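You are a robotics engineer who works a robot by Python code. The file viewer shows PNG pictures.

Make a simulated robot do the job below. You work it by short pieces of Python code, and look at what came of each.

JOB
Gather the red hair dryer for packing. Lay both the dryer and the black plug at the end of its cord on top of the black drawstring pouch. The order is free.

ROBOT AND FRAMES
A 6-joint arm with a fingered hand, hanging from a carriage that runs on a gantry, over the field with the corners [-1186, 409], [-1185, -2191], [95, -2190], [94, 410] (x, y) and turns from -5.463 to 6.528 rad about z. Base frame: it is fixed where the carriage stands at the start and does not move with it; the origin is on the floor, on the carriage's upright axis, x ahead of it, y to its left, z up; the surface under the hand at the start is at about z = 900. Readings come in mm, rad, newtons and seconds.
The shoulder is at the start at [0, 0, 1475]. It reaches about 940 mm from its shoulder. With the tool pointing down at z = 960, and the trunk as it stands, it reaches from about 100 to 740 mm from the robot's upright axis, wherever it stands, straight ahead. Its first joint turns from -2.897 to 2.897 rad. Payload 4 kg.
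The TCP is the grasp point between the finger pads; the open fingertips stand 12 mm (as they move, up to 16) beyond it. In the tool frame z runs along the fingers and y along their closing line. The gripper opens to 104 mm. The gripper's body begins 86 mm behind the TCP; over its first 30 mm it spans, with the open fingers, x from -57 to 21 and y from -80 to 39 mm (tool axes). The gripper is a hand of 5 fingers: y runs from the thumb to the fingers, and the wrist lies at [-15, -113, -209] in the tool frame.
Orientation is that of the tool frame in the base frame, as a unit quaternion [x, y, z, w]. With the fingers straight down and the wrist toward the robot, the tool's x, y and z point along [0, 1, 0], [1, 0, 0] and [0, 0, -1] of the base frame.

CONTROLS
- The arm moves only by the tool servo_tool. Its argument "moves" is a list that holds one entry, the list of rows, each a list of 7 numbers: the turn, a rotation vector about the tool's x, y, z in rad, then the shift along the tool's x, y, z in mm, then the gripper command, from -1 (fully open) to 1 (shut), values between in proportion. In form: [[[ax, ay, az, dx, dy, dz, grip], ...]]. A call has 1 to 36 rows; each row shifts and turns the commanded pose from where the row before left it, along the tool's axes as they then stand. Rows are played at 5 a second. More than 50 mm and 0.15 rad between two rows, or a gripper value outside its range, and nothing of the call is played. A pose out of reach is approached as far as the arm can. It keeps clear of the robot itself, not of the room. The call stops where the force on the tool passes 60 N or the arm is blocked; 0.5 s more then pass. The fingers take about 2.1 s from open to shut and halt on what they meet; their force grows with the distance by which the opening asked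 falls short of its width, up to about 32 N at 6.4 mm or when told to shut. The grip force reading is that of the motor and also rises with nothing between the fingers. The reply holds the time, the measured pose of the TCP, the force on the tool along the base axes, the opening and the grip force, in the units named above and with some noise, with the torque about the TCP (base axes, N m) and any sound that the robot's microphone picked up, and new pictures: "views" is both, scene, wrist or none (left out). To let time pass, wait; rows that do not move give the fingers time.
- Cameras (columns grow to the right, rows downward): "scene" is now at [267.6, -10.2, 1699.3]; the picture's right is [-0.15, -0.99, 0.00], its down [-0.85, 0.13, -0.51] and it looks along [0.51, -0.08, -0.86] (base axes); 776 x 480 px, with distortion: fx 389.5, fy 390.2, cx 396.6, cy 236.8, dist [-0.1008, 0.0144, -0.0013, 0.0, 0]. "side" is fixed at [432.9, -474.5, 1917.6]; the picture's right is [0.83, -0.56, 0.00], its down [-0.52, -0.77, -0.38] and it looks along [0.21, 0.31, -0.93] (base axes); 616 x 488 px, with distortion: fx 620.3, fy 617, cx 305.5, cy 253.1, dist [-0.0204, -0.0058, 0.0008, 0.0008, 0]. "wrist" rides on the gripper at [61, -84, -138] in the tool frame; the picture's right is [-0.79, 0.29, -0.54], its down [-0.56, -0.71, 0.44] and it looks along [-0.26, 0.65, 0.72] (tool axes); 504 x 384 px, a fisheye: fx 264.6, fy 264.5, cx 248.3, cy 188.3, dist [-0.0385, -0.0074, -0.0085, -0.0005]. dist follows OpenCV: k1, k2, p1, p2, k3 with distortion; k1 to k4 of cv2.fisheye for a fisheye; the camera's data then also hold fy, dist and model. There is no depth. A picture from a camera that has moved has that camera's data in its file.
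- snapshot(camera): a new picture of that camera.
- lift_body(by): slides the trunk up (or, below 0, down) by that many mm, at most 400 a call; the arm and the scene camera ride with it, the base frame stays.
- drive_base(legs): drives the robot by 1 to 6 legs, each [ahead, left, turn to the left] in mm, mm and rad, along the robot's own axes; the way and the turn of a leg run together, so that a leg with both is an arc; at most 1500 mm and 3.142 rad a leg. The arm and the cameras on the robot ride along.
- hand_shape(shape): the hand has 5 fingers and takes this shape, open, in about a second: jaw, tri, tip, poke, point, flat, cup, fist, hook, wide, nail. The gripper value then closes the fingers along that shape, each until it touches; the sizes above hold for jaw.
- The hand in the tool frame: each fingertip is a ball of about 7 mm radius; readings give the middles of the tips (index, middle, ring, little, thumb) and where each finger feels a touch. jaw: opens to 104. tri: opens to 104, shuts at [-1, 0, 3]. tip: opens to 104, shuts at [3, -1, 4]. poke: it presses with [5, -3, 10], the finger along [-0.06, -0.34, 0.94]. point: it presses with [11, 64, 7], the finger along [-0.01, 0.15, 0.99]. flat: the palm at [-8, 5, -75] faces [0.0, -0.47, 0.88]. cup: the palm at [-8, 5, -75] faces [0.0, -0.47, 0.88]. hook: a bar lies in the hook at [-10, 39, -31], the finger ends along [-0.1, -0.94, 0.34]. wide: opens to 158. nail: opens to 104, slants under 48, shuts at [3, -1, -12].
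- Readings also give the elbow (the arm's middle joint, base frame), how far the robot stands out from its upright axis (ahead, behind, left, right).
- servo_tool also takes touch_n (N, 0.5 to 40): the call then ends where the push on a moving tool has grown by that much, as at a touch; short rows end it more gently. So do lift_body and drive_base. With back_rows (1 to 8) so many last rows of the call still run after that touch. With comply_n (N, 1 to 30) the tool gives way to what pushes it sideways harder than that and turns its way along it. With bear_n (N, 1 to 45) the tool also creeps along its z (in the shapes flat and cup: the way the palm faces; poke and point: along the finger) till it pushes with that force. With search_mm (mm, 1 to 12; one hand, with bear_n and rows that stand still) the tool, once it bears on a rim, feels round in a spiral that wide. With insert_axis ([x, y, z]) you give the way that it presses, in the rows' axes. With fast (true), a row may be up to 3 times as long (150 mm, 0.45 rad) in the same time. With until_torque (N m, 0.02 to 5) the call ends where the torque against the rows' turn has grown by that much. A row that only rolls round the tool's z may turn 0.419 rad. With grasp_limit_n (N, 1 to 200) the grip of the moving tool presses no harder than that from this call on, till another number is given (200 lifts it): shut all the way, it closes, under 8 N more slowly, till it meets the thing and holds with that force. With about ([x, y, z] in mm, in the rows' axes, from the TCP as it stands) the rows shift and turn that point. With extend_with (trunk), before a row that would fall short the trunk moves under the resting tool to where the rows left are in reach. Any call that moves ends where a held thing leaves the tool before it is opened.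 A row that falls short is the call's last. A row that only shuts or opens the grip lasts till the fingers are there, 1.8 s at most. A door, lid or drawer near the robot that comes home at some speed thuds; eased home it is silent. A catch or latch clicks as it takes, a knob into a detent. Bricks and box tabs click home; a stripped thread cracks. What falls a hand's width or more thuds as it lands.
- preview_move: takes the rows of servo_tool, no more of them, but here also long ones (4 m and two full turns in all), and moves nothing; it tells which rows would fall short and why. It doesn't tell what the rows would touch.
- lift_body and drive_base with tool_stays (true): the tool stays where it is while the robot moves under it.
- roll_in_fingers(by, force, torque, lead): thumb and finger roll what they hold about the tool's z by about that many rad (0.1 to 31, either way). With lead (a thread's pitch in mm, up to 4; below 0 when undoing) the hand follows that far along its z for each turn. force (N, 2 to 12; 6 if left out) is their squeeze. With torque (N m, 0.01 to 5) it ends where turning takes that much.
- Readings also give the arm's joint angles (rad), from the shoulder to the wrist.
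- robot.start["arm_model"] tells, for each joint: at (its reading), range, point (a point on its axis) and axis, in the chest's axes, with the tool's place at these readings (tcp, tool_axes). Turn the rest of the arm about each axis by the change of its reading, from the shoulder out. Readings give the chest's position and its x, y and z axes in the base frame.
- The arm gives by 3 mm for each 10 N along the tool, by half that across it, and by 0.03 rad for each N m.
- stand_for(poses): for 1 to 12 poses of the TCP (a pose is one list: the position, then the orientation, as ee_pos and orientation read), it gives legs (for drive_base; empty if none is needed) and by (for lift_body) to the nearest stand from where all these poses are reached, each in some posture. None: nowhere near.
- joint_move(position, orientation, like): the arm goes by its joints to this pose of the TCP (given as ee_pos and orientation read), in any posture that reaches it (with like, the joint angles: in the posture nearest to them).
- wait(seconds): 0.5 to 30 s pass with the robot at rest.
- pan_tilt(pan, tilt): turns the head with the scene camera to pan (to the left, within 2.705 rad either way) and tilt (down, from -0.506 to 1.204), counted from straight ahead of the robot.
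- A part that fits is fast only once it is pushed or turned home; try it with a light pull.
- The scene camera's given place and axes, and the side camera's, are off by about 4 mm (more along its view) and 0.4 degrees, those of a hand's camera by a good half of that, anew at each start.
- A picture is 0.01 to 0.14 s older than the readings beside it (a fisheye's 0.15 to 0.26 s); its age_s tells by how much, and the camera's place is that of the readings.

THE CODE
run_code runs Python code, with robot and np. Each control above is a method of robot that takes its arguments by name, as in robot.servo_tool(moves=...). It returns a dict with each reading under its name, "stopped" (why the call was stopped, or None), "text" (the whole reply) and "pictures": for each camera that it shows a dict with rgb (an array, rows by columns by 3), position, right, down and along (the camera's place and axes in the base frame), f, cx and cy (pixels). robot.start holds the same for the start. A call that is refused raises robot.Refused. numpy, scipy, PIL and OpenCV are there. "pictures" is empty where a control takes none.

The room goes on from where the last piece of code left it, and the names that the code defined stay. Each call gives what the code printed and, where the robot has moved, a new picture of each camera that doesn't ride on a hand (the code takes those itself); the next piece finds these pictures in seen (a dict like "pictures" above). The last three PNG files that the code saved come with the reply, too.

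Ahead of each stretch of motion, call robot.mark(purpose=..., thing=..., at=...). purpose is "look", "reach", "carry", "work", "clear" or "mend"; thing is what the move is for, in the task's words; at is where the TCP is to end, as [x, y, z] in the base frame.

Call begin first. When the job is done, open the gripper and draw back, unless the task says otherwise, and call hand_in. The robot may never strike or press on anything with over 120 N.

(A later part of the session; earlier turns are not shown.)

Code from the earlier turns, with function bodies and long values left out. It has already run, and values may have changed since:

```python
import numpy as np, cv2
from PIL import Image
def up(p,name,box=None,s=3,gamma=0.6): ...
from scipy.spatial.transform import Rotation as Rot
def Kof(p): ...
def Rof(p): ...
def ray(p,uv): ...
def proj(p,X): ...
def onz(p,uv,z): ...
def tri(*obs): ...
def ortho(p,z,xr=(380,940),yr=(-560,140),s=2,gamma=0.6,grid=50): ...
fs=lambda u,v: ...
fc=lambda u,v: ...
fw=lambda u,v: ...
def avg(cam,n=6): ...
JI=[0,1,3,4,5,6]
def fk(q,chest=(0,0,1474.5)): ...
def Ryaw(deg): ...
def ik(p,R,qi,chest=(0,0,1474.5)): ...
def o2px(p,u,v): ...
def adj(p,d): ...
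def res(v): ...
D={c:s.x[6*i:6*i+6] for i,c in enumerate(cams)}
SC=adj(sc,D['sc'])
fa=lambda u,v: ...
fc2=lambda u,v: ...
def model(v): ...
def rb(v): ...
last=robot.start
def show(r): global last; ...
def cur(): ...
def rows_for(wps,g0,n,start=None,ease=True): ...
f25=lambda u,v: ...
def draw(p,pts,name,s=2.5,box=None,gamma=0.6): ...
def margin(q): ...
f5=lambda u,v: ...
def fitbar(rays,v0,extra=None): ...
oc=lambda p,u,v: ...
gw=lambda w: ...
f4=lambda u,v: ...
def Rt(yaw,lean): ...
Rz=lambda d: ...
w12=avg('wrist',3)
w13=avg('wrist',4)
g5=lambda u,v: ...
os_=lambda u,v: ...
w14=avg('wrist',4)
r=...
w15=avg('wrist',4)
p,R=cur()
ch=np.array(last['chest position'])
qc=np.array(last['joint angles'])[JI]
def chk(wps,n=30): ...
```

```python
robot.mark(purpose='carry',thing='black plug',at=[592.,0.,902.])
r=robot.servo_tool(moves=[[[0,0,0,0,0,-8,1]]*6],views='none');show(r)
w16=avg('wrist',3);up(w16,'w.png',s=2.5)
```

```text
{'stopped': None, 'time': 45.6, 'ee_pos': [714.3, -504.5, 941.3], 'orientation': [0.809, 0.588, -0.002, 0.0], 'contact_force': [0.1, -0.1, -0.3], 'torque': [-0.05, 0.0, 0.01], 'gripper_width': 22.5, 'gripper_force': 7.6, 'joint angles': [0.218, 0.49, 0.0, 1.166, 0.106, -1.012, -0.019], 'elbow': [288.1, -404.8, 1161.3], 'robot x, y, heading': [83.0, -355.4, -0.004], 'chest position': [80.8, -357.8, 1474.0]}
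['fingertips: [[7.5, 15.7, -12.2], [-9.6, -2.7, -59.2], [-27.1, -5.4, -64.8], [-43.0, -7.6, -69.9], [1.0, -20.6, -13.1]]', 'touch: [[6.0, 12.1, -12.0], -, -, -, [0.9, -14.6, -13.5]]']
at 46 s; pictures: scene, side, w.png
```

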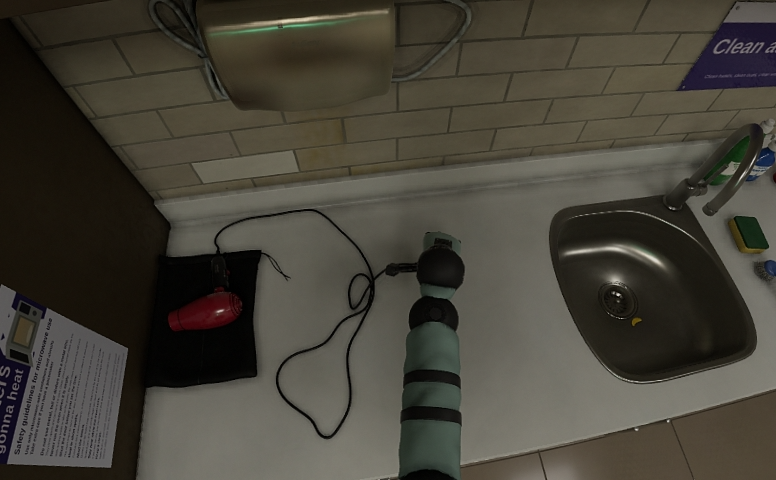

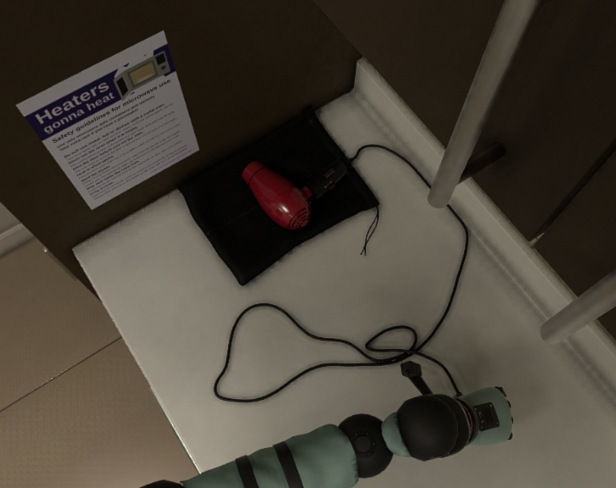

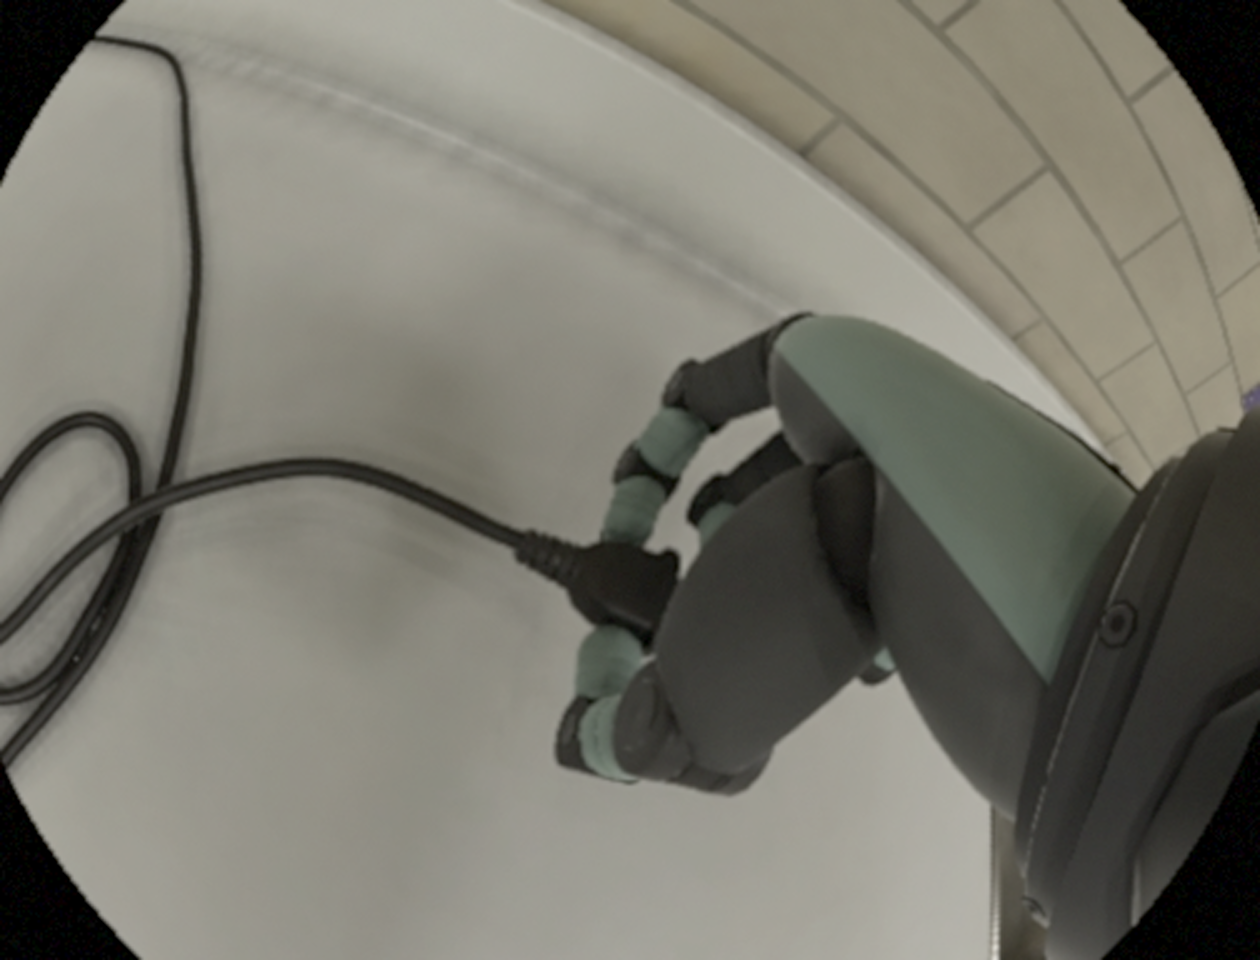

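```python
c9=adj(avg('scene',2),D['sc'])
print('wall unit',tri((SC,(447,58)),(c9,(240,109))),tri((SC,(574,49)),(c9,(387,94))))
p,R=cur();ch=np.array(last['chest position']);qc=np.array(last['joint angles'])[JI]
wps=[(np.array([735,-435,985]),Rt(8,-3),1),(np.array([720,-320,1000]),Rt(42,-7),1),(np.array([648,-165,990]),Rt(76,-11),1),(np.array([598,-35,965]),Rt(96,-13),1),(np.array([592,0,930]),Rt(100,-13),1)]
o=chk(wps,30);print(o[::3]);print(o[:,-1].max(),o[:,3].min())
rows=rows_for(wps,1,30);print(np.linalg.norm(np.array(rows)[:,:3],axis=1).max(),np.linalg.norm(np.array(rows)[:,3:6],axis=1).max())
print(robot.preview_move(moves=[rows])['text'])
```

```text
wall unit (array([ 876.7, -198. , 1274.4]), [0.7, 0.7]) (array([ 863.4, -436.4, 1285.9]), [2.5, 2.5])
[[ 0.22  0.5   1.17  0.08 -1.02 -0.02  0.  ]
 [ 0.23  0.52  1.19 -0.09 -1.06 -0.02  0.  ]
 [ 0.23  0.55  1.19 -0.37 -1.09  0.02  0.  ]
 [ 0.22  0.58  1.18 -0.68 -1.08  0.06  0.  ]
 [ 0.18  0.63  1.13 -0.94 -1.04  0.05  0.  ]
 [ 0.1   0.62  1.14 -1.12 -1.01  0.03  0.  ]
 [-0.01  0.61  1.15 -1.26 -0.98 -0.02  0.  ]
 [-0.13  0.61  1.11 -1.27 -0.95 -0.1   0.  ]
 [-0.23  0.63  1.02 -1.21 -0.92 -0.24  0.  ]
 [-0.3   0.67  0.87 -1.09 -0.88 -0.42  0.  ]]
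3.7682769241597596e-11 -1.277284422477616
0.10829183607314781 28.879825872887324
every row is in reach
fingertips at the last pose, as now bent (base frame): [[579.0, 14.0, 941.0], [588.0, -4.0, 990.0], [603.0, -3.0, 1000.0], [618.0, -4.0, 1008.0], [591.0, -22.0, 943.0]]
at 46 s; pictures: scene, side
```

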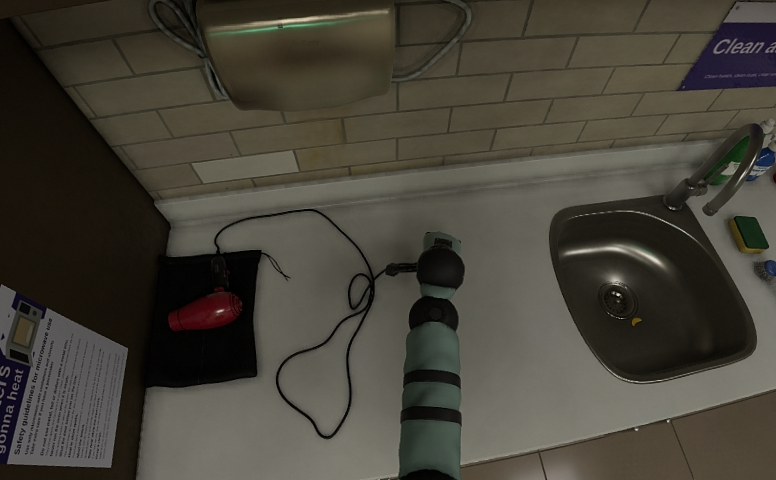

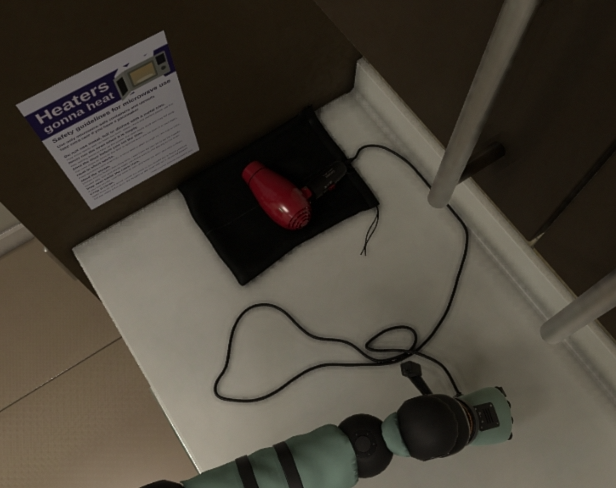

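```python
wps=[(np.array([735,-435,985]),Rt(8,-3),1),(np.array([720,-320,1000]),Rt(42,-7),1),(np.array([648,-165,990]),Rt(76,-11),1),(np.array([601,-35,965]),Rt(96,-13),1),(np.array([597,3,930]),Rt(100,-13),1)]
rows=rows_for(wps,1,30)
assert 'every row is in reach' in robot.preview_move(moves=[rows])['text']
robot.mark(purpose='carry',thing='black plug',at=[597.,3.,902.])
r=robot.servo_tool(moves=[rows],views='none');show(r)
w17=avg('wrist',3);up(w17,'w.png',s=2.5)
s9=adj(avg('side',4),D['sd']);c9=adj(avg('scene',4),D['sc'])
Image.fromarray(ortho(s9,904,(380,960),(-560,140),2)).save('o1.png')
up(c9,'scene.png',(120,180,440,460),4,0.5)
```

```text
{'stopped': None, 'time': 52.0, 'ee_pos': [596.3, 2.9, 930.3], 'orientation': [-0.085, 0.99, 0.012, 0.113], 'contact_force': [0.5, -0.2, -0.2], 'torque': [0.03, 0.03, 0.0], 'gripper_width': 22.3, 'gripper_force': 8.0, 'joint angles': [-0.333, 0.7, 0.0, 0.742, -0.991, -0.822, -0.541], 'elbow': [337.3, -269.3, 1213.5], 'robot x, y, heading': [83.0, -355.4, -0.004], 'chest position': [80.8, -357.9, 1474.0]}
['fingertips: [[7.5, 15.7, -12.2], [-9.8, -2.7, -58.7], [-27.1, -5.4, -64.8], [-43.3, -7.0, -69.9], [-1.5, -20.6, -13.5]]', 'touch: [[6.3, 12.1, -11.0], -, -, -, [0.7, -14.9, -13.3]]']
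at 52 s; pictures: scene, side, w.png, o1.png, scene.png
```

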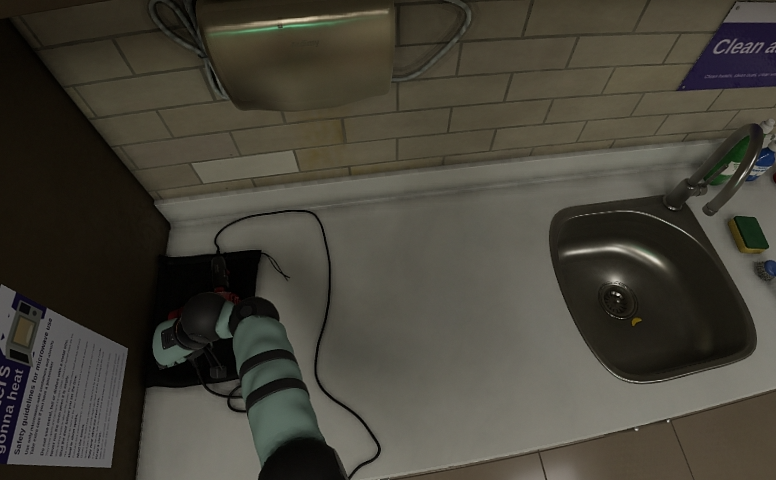

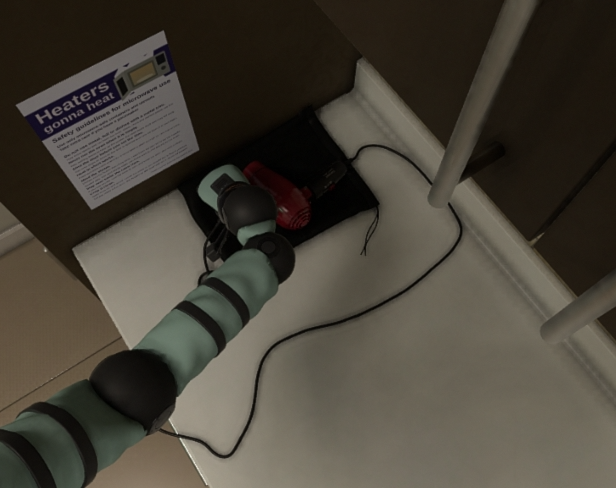

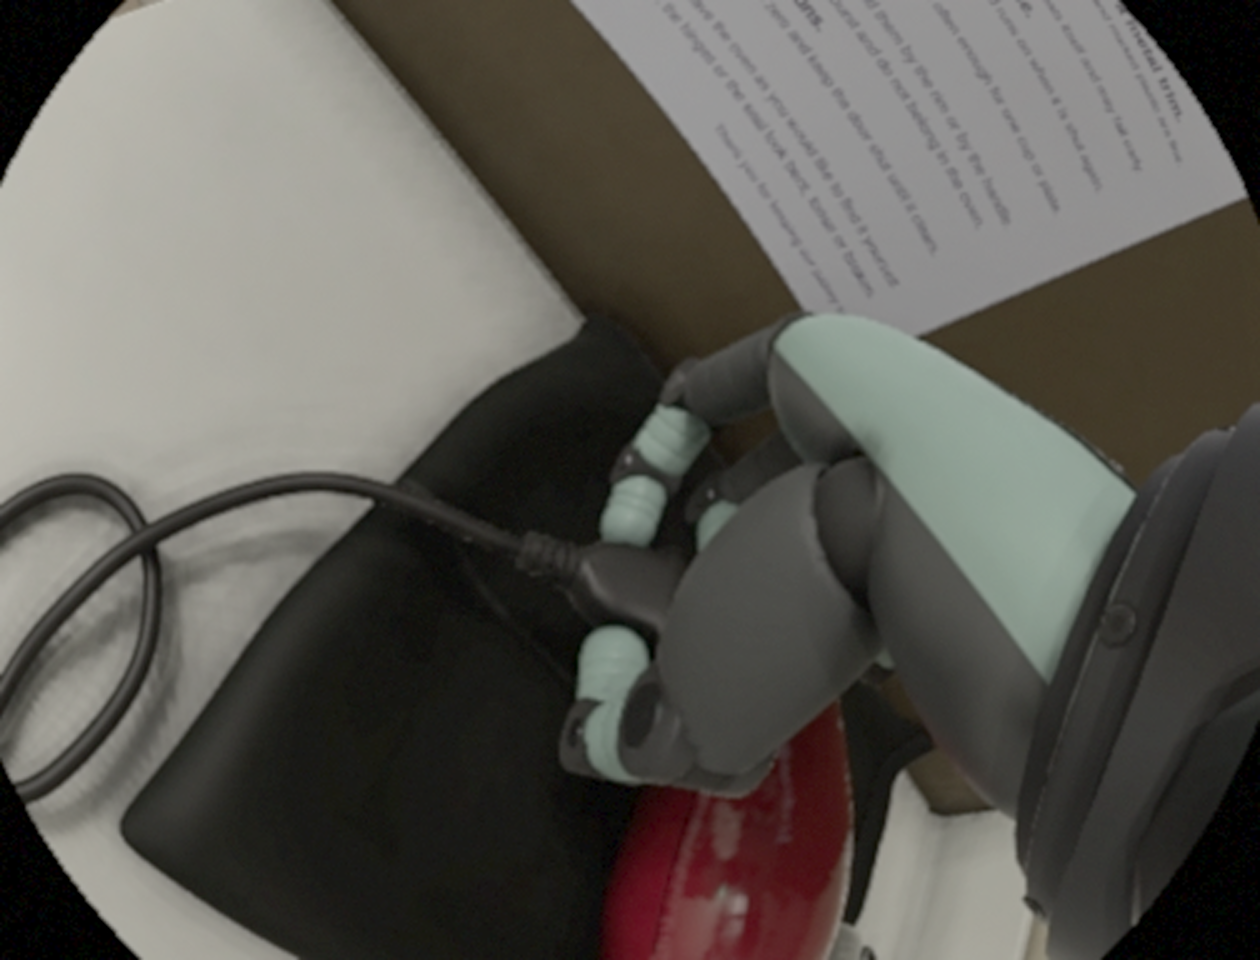

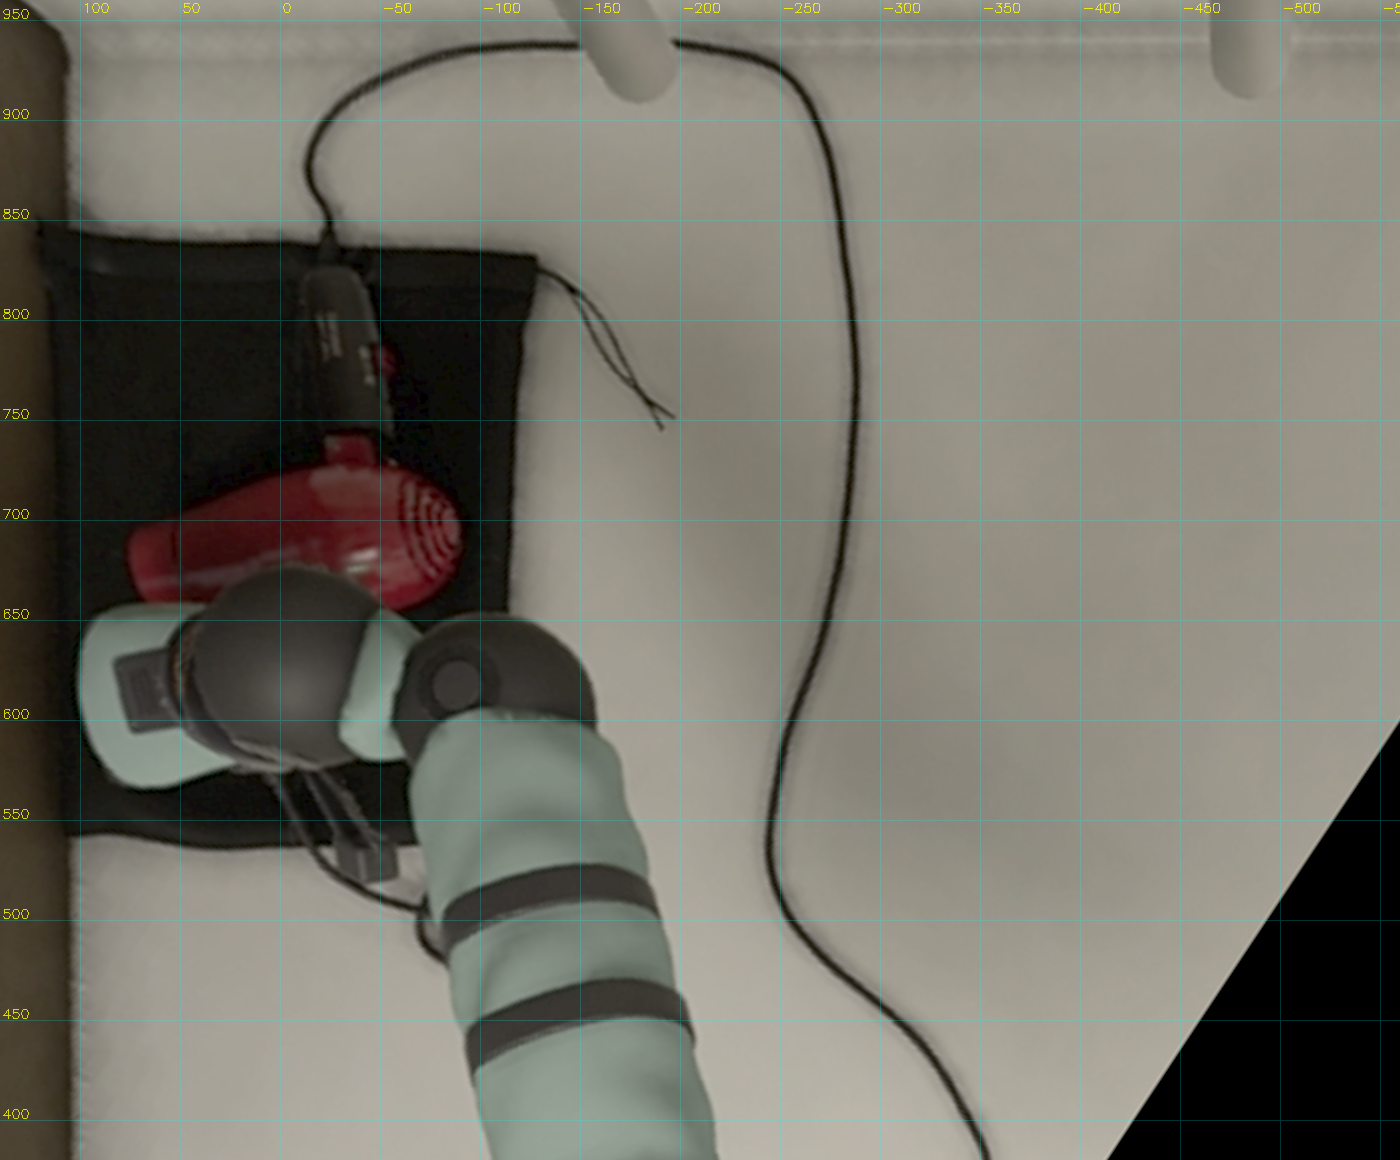

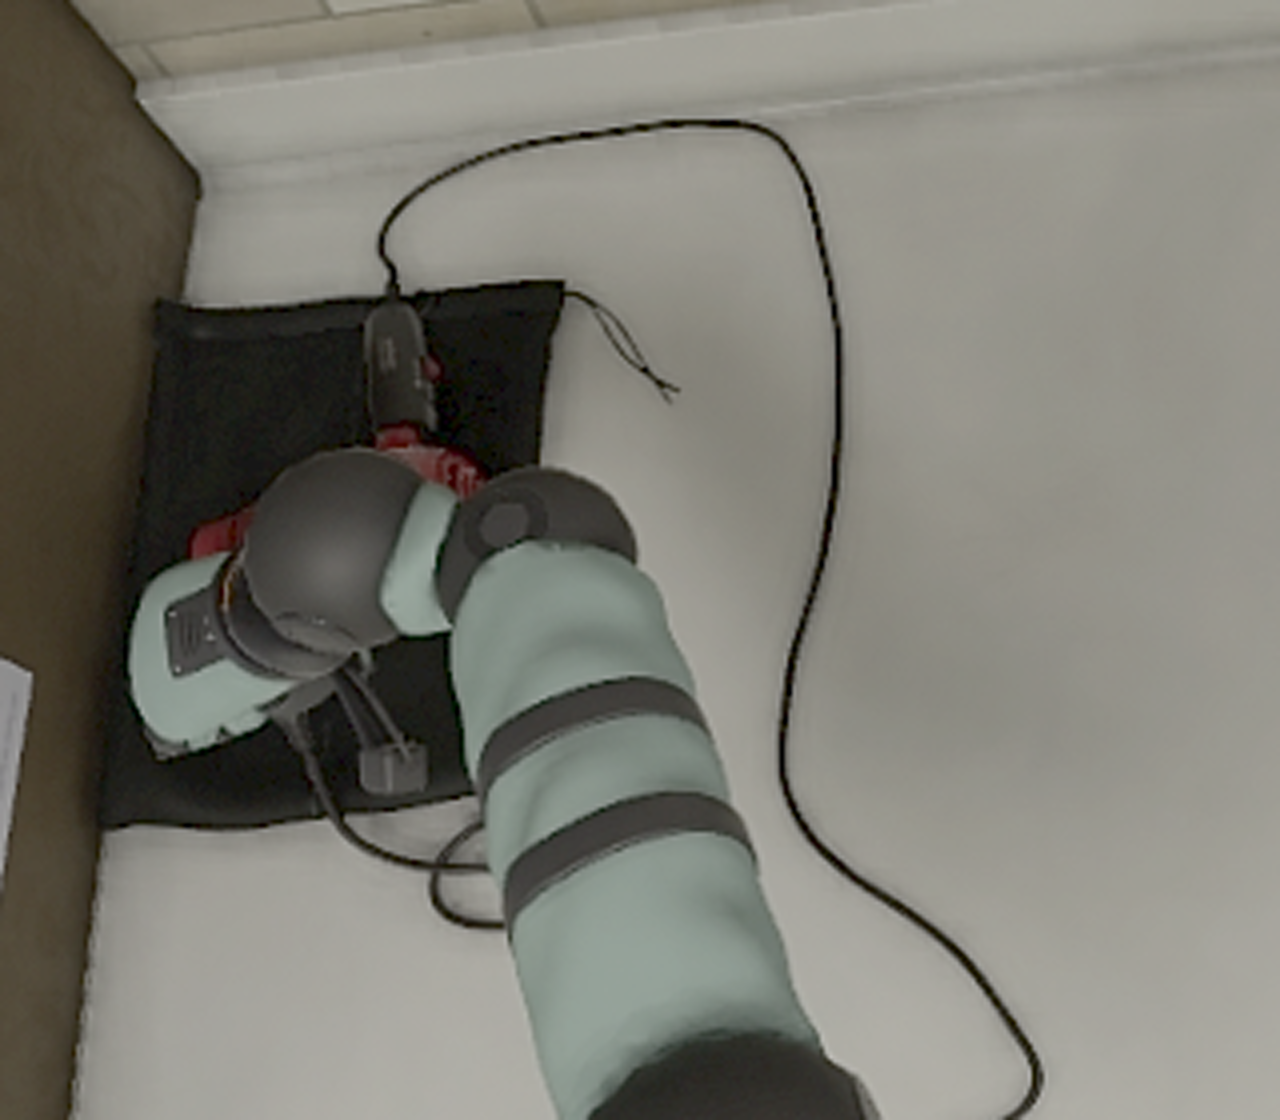

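```python
Image.fromarray(ortho(s9,902,(180,700),(-450,140),2,0.5)).save('o1.png')
Image.fromarray(ortho(w17,905,(280,700),(-350,140),2.4,0.6)).save('o2.png')
up(s9,'side.png',(60,220,330,488),4,0.5)
```

```text
at 52 s; pictures: o1.png, o2.png, side.png
```

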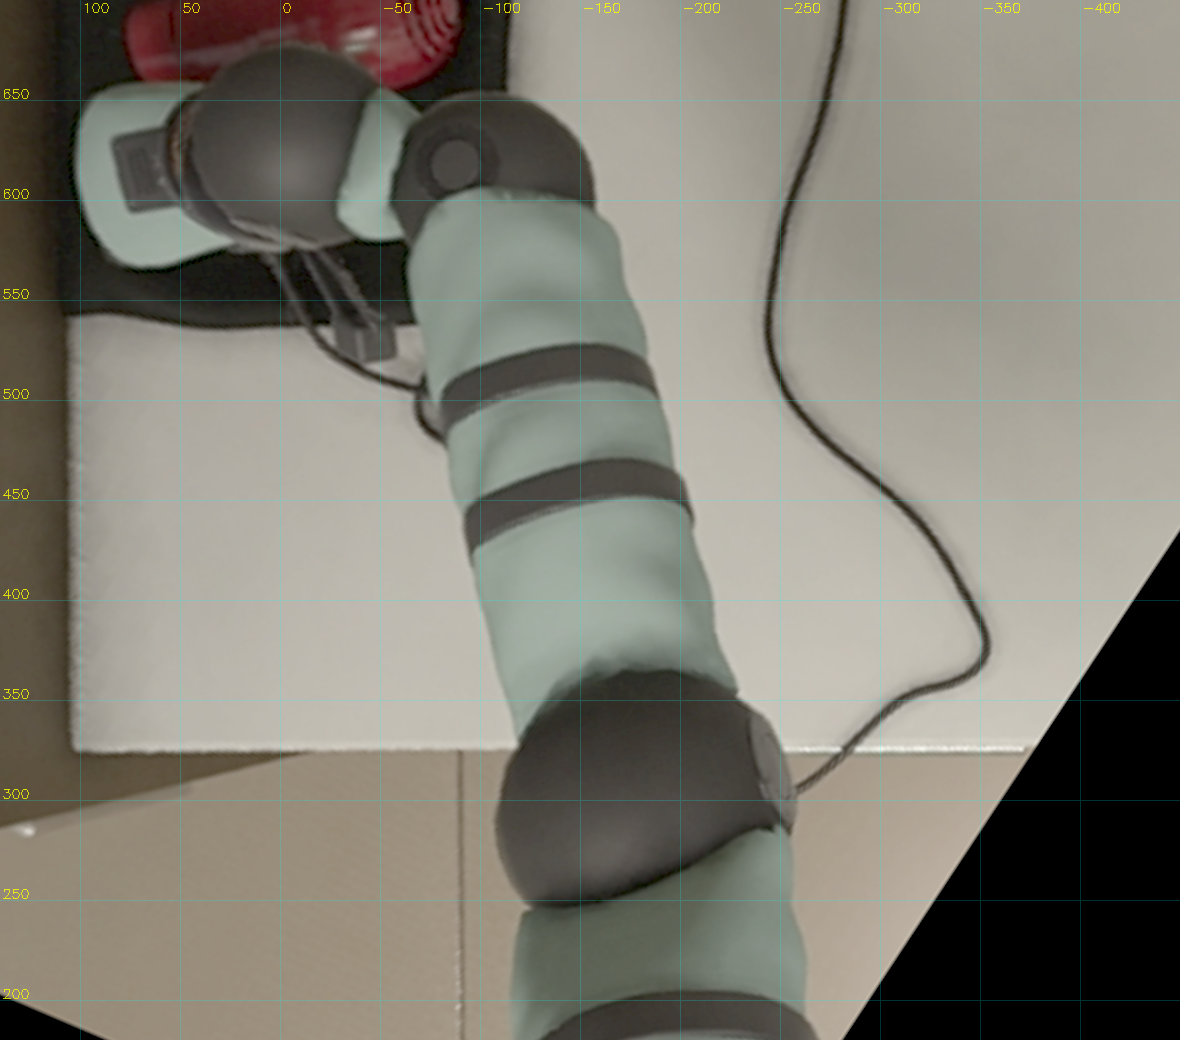

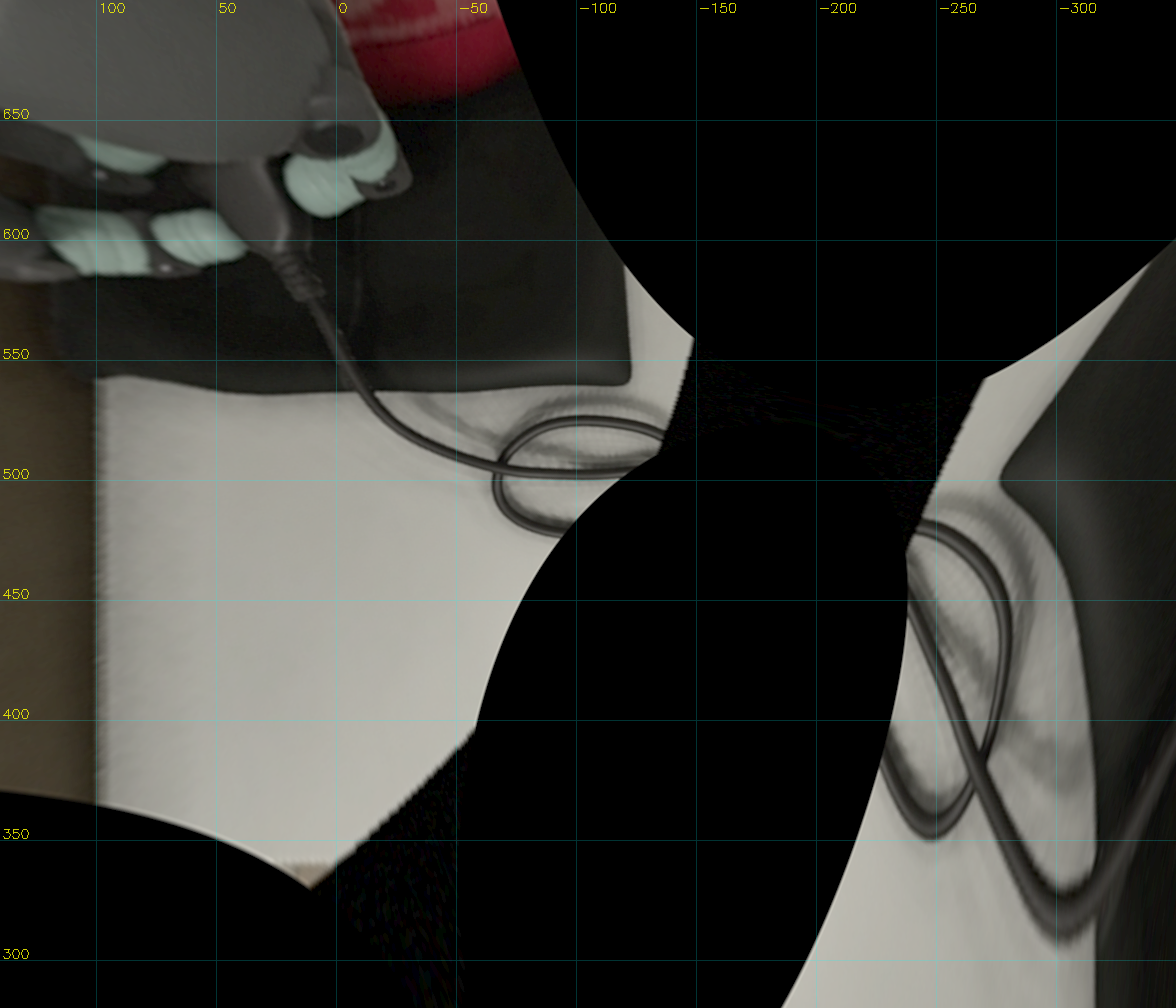

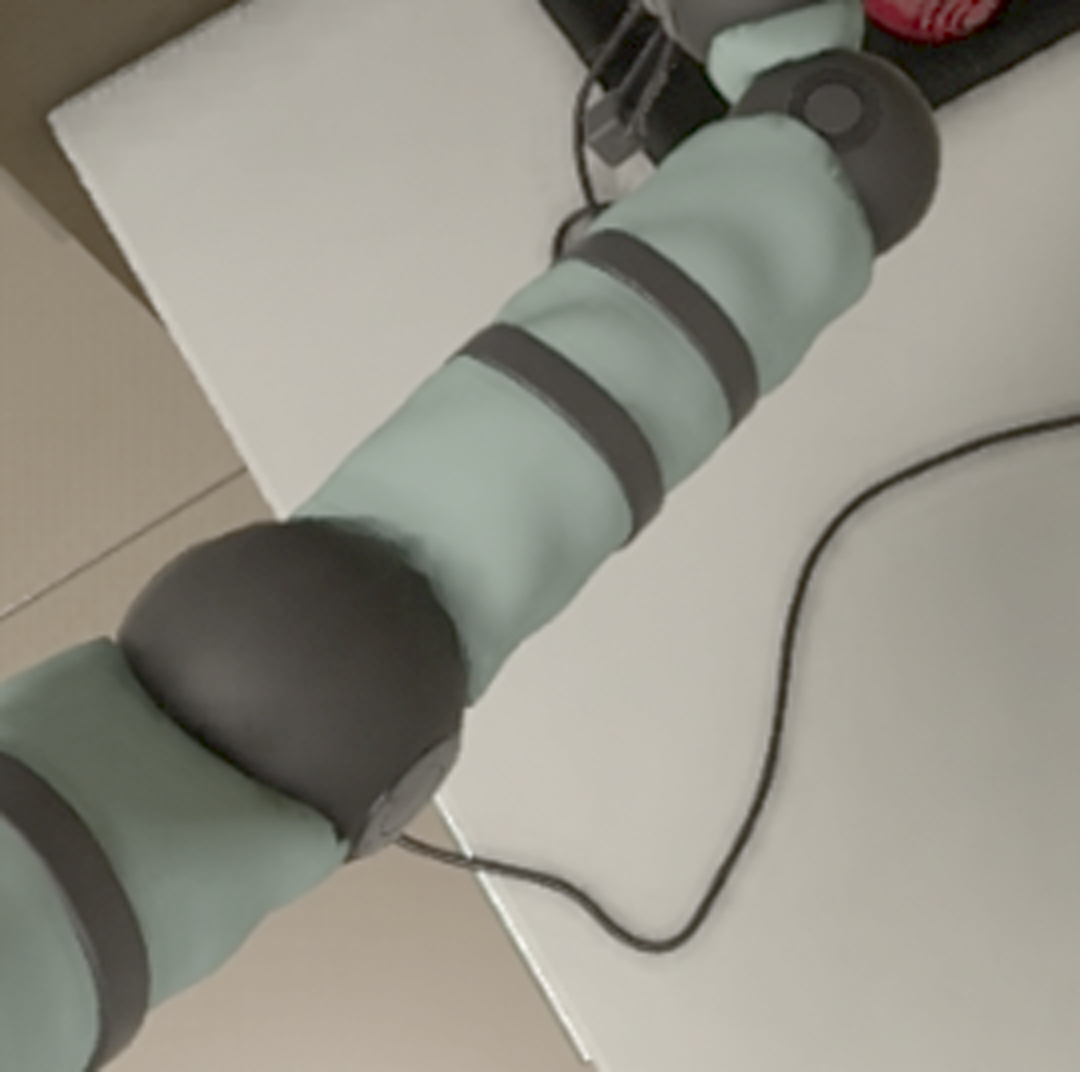

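```python
p,R=cur()
Rg=Rt(102,-10);tg=np.array([601,6,914.])
rows=rows_for([(tg,Rg,1)],1,3,ease=False)+[list(map(float,np.r_[0,0,0,Rg.T@np.array([0,0,-2.5]),1]))]*8
pv=robot.preview_move(moves=[rows]);print(pv['text']);assert 'every row is in reach' in pv['text']
robot.mark(purpose='carry',thing='black plug',at=[601.,6.,900.])
r=robot.servo_tool(moves=[rows],touch_n=2,views='none');show(r)
w18=avg('wrist',3);up(w18,'w.png',s=2.5,gamma=0.5)
```

```text
would fall short: row 11 (row 11: the arm is stretched; short by 4.0 mm and 0.0 rad; another posture of the arm reaches the last pose; with extend_with the robot looks for a place from which the rows are in reach)
fingertips at the last pose, as now bent (base frame): [[589.0, 20.0, 904.0], [601.0, 4.0, 953.0], [617.0, 5.0, 962.0], [632.0, 6.0, 970.0], [604.0, -14.0, 908.0]]
Traceback (most recent call last):
  File "code32", line 5, in <module>
    pv=robot.preview_move(moves=[rows]);print(pv['text']);assert 'every row is in reach' in pv['text']
                                                                 ^^^^^^^^^^^^^^^^^^^^^^^^^^^^^^^^^^^^^
AssertionError
at 52 s; pictures: scene, side
```

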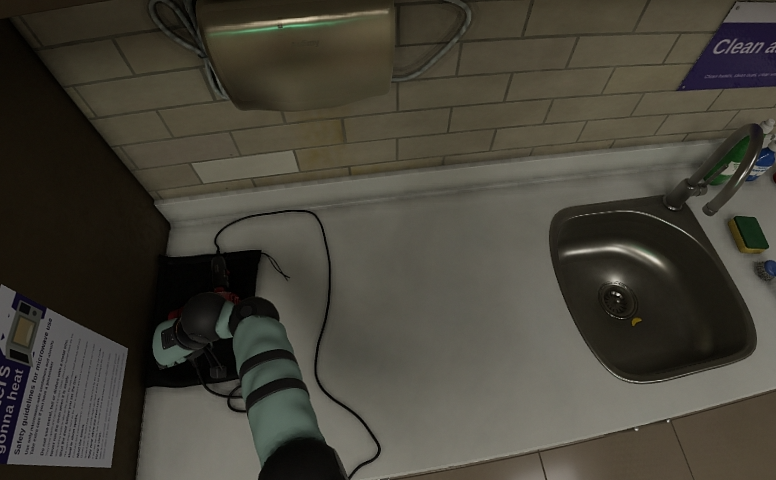

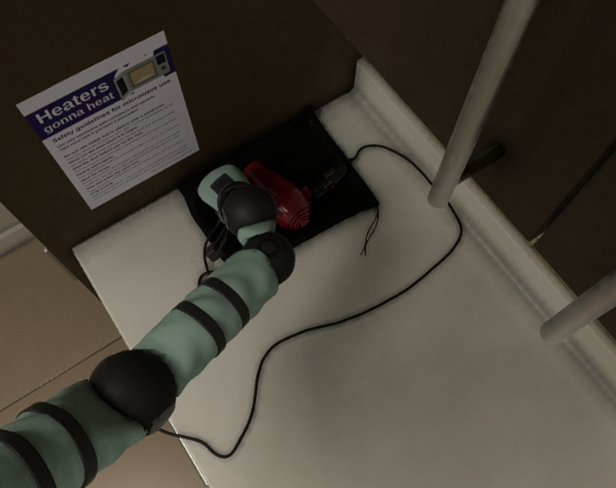

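```python
Rg=Rt(100,-13);tg=np.array([602,4,914.])
rows=rows_for([(tg,Rg,1)],1,3,ease=False)+[list(map(float,np.r_[0,0,0,Rg.T@np.array([0,0,-2.5]),1]))]*8
pv=robot.preview_move(moves=[rows]);print(pv['text']);assert 'every row is in reach' in pv['text']
robot.mark(purpose='carry',thing='black plug',at=[602.,4.,900.])
r=robot.servo_tool(moves=[rows],touch_n=2,views='none');show(r)
w18=avg('wrist',3);up(w18,'w.png',s=2.5,gamma=0.5)
```

```text
every row is in reach
fingertips at the last pose, as now bent (base frame): [[589.0, 18.0, 904.0], [598.0, 1.0, 954.0], [613.0, 1.0, 964.0], [628.0, 2.0, 972.0], [603.0, -16.0, 908.0]]
{'stopped': "stopped in row 11: the force on the tool changed by as much as was asked; the commanded pose now lies on the row's line, as far along as the tool got", 'time': 54.9, 'ee_pos': [602.0, 4.7, 897.7], 'orientation': [-0.09, 0.99, 0.01, 0.111], 'contact_force': [0.5, 0.6, 0.7], 'torque': [0.03, 0.04, -0.01], 'gripper_width': 22.3, 'gripper_force': 7.9, 'joint angles': [-0.347, 0.773, 0.0, 0.489, -0.846, -0.719, -0.738], 'elbow': [352.4, -260.6, 1229.9], 'robot x, y, heading': [83.0, -355.4, -0.004], 'chest position': [80.9, -357.8, 1474.0]}
['fingertips: [[7.5, 15.7, -12.2], [-9.8, -2.7, -58.7], [-27.1, -5.4, -64.8], [-43.3, -7.0, -69.9], [0.2, -19.6, -14.0]]', 'touch: [[6.1, 12.1, -11.5], -, -, -, [-1.0, -14.7, -12.8]]', "stopped in row 11: the force on the tool changed by as much as was asked; the commanded pose now lies on the row's line, as far along as the tool got"]
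at 55 s; pictures: scene, side, w.png
```

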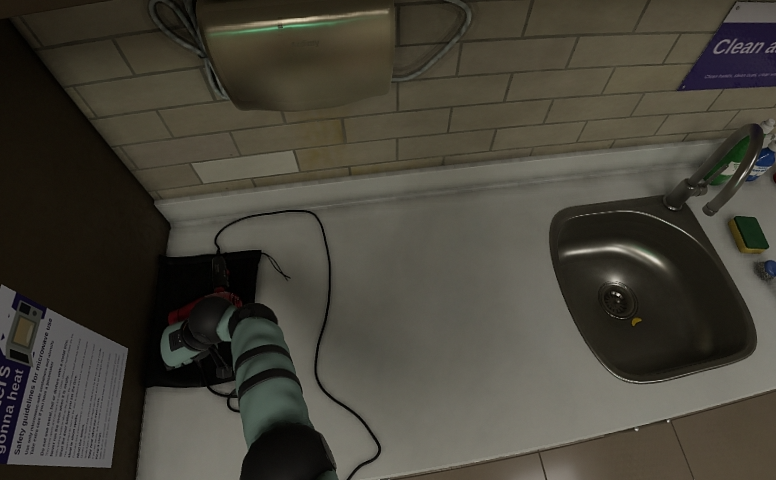

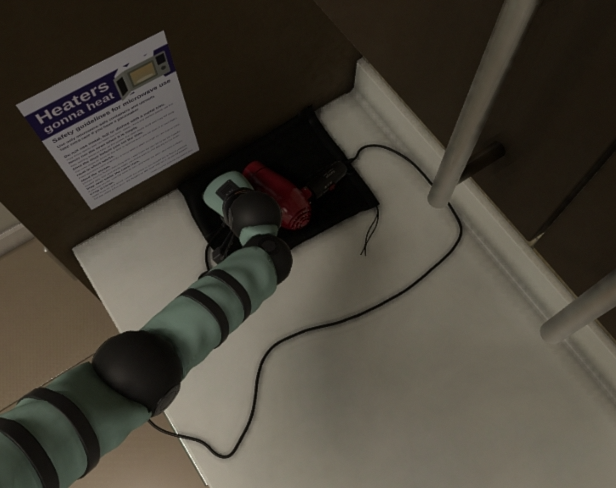

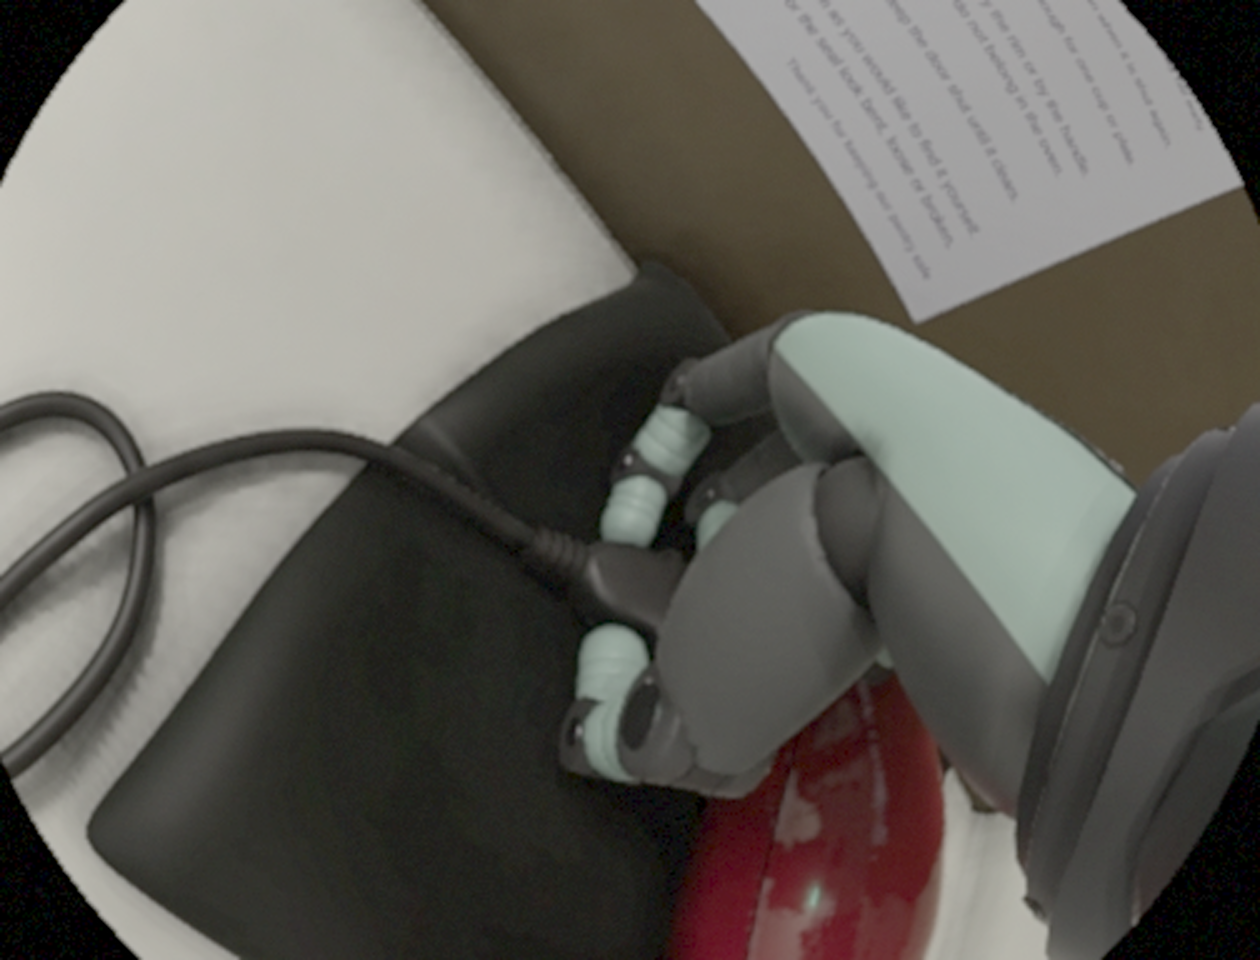

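```python
p,R=cur()
upv=lambda dz,g:list(map(float,np.r_[0,0,0,R.T@np.array([0,0,dz]),g]))
rows=[upv(0,gw(28)),upv(1,gw(36)),upv(2,gw(40)),upv(6,gw(40)),upv(12,gw(40)),upv(16,gw(42)),upv(18,gw(50))]
robot.mark(purpose='clear',thing='black plug',at=[602.,4.7,953.])
r=robot.servo_tool(moves=[rows],views='none');show(r)
w19=avg('wrist',3);up(w19,'w.png',s=2.5,gamma=0.5)
```

```text
{'stopped': None, 'time': 57.2, 'ee_pos': [601.9, 5.3, 953.8], 'orientation': [-0.09, 0.99, 0.009, 0.112], 'contact_force': [-0.2, -0.1, -0.4], 'torque': [0.0, 0.02, 0.03], 'gripper_width': 50.2, 'gripper_force': 0.0, 'joint angles': [-0.333, 0.733, 0.0, 0.759, -1.049, -0.859, -0.475], 'elbow': [344.4, -266.5, 1219.6], 'robot x, y, heading': [83.0, -355.4, -0.004], 'chest position': [80.8, -357.8, 1474.0]}
['fingertips: [[8.6, 30.8, -9.7], [-10.1, -4.2, -47.5], [-26.3, -7.0, -55.7], [-42.4, -10.5, -61.9], [-0.1, -31.6, -12.3]]']
at 57 s; pictures: scene, side, w.png
```

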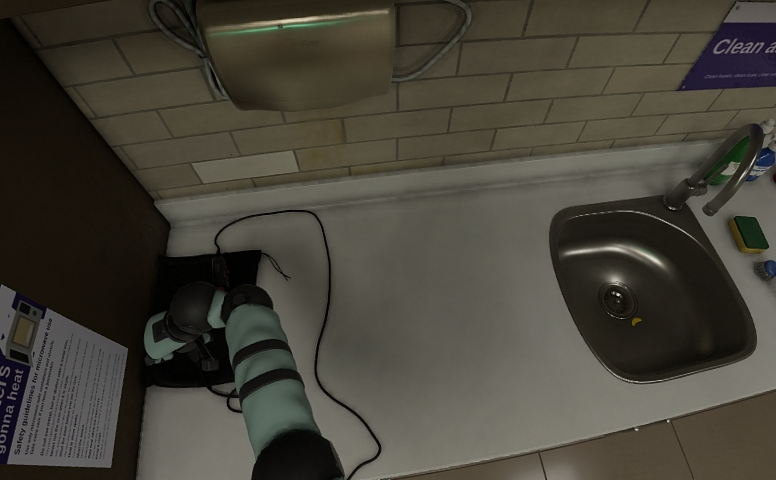

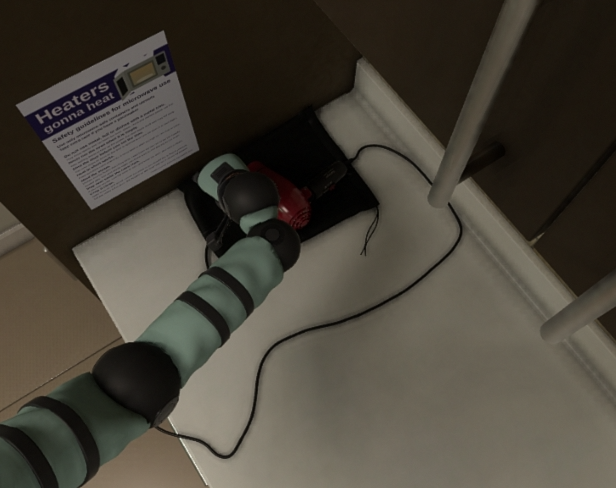

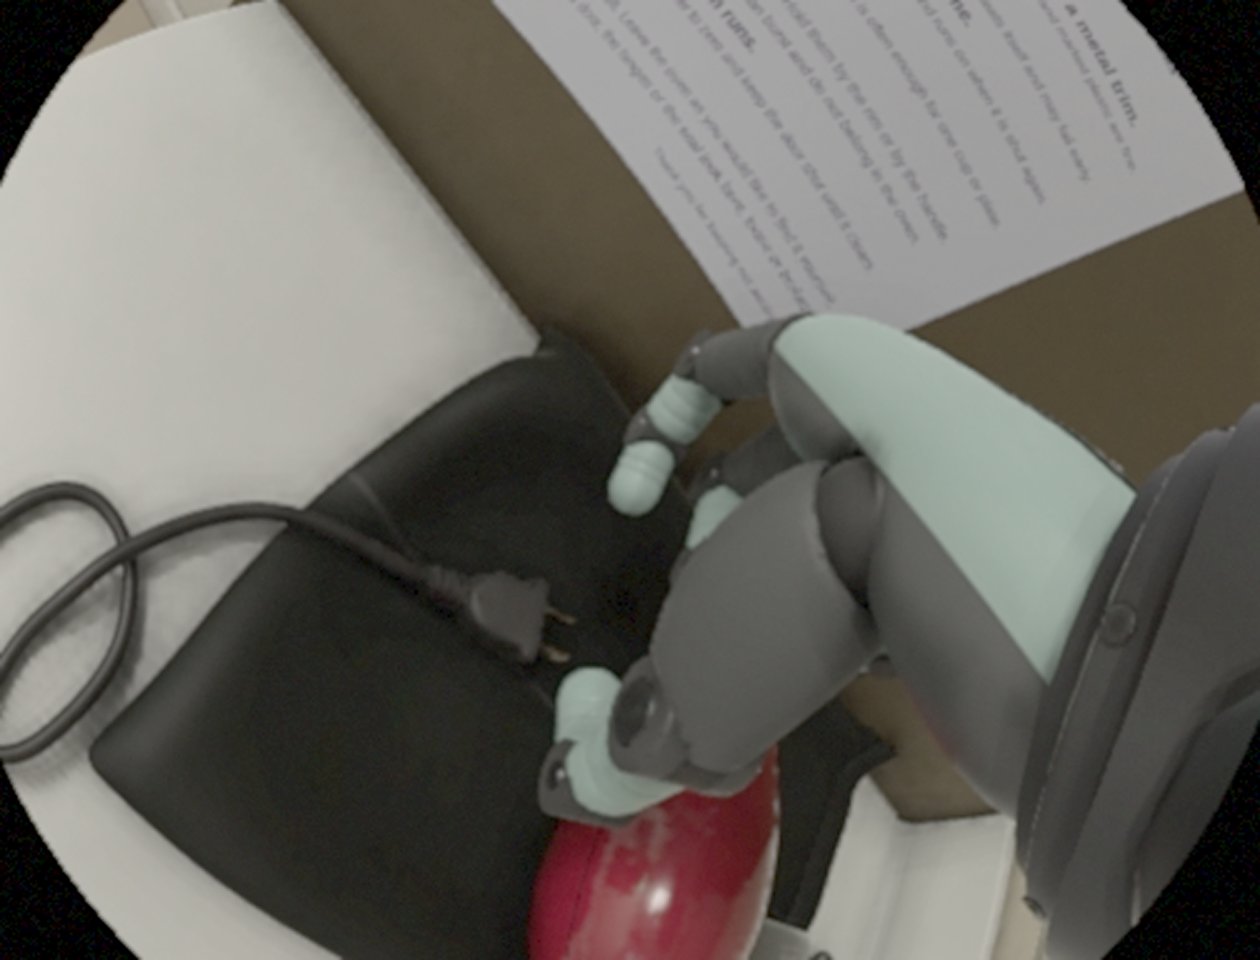

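```python
END=np.array([600,-300,1070.])
rows=rows_for([(np.array([598,-25,1005]),Rt(88,-11),gw(65)),(np.array([595,-150,1050]),Rt(50,-5),-1),(END,Ryaw(8),-1)],gw(50),17)
pv=robot.preview_move(moves=[rows]);print(pv['text']);assert 'every row is in reach' in pv['text']
robot.mark(purpose='clear',thing='black plug',at=END.tolist())
r=robot.servo_tool(moves=[rows],views='none');show(r)
sa=adj(avg('side',4),D['sd'])
robot.wait(seconds=2)
sb=adj(avg('side',4),D['sd']);cb=adj(avg('scene',4),D['sc']);wb=avg('wrist',3)
df=np.abs(cv2.GaussianBlur(sa['rgb'].astype(float)-sb['rgb'],(5,5),1)).max(2);print('change over 2 s',df.max(),(df>8).sum())
Image.fromarray(ortho(sb,906,(240,960),(-420,140),1.8,0.45)).save('o1.png')
up(cb,'scene.png',(130,230,310,430),5,0.45)
up(wb,'w.png',s=2.5,gamma=0.5)
```

```text
would fall short: row 9, 12 (row 9: joint 4 at its end (1 is at the shoulder); short by 27.0 mm and 0.122 rad; another posture of the arm reaches the last pose; with extend_with the robot looks for a place from which the rows are in reach)
fingertips at the last pose, as now bent (base frame): [[627.0, -288.0, 1080.0], [595.0, -312.0, 1116.0], [594.0, -328.0, 1124.0], [593.0, -344.0, 1131.0], [566.0, -306.0, 1081.0]]
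Traceback (most recent call last):
  File "code35", line 4, in <module>
    pv=robot.preview_move(moves=[rows]);print(pv['text']);assert 'every row is in reach' in pv['text']
                                                                 ^^^^^^^^^^^^^^^^^^^^^^^^^^^^^^^^^^^^^
AssertionError
at 57 s; pictures: scene, side
```

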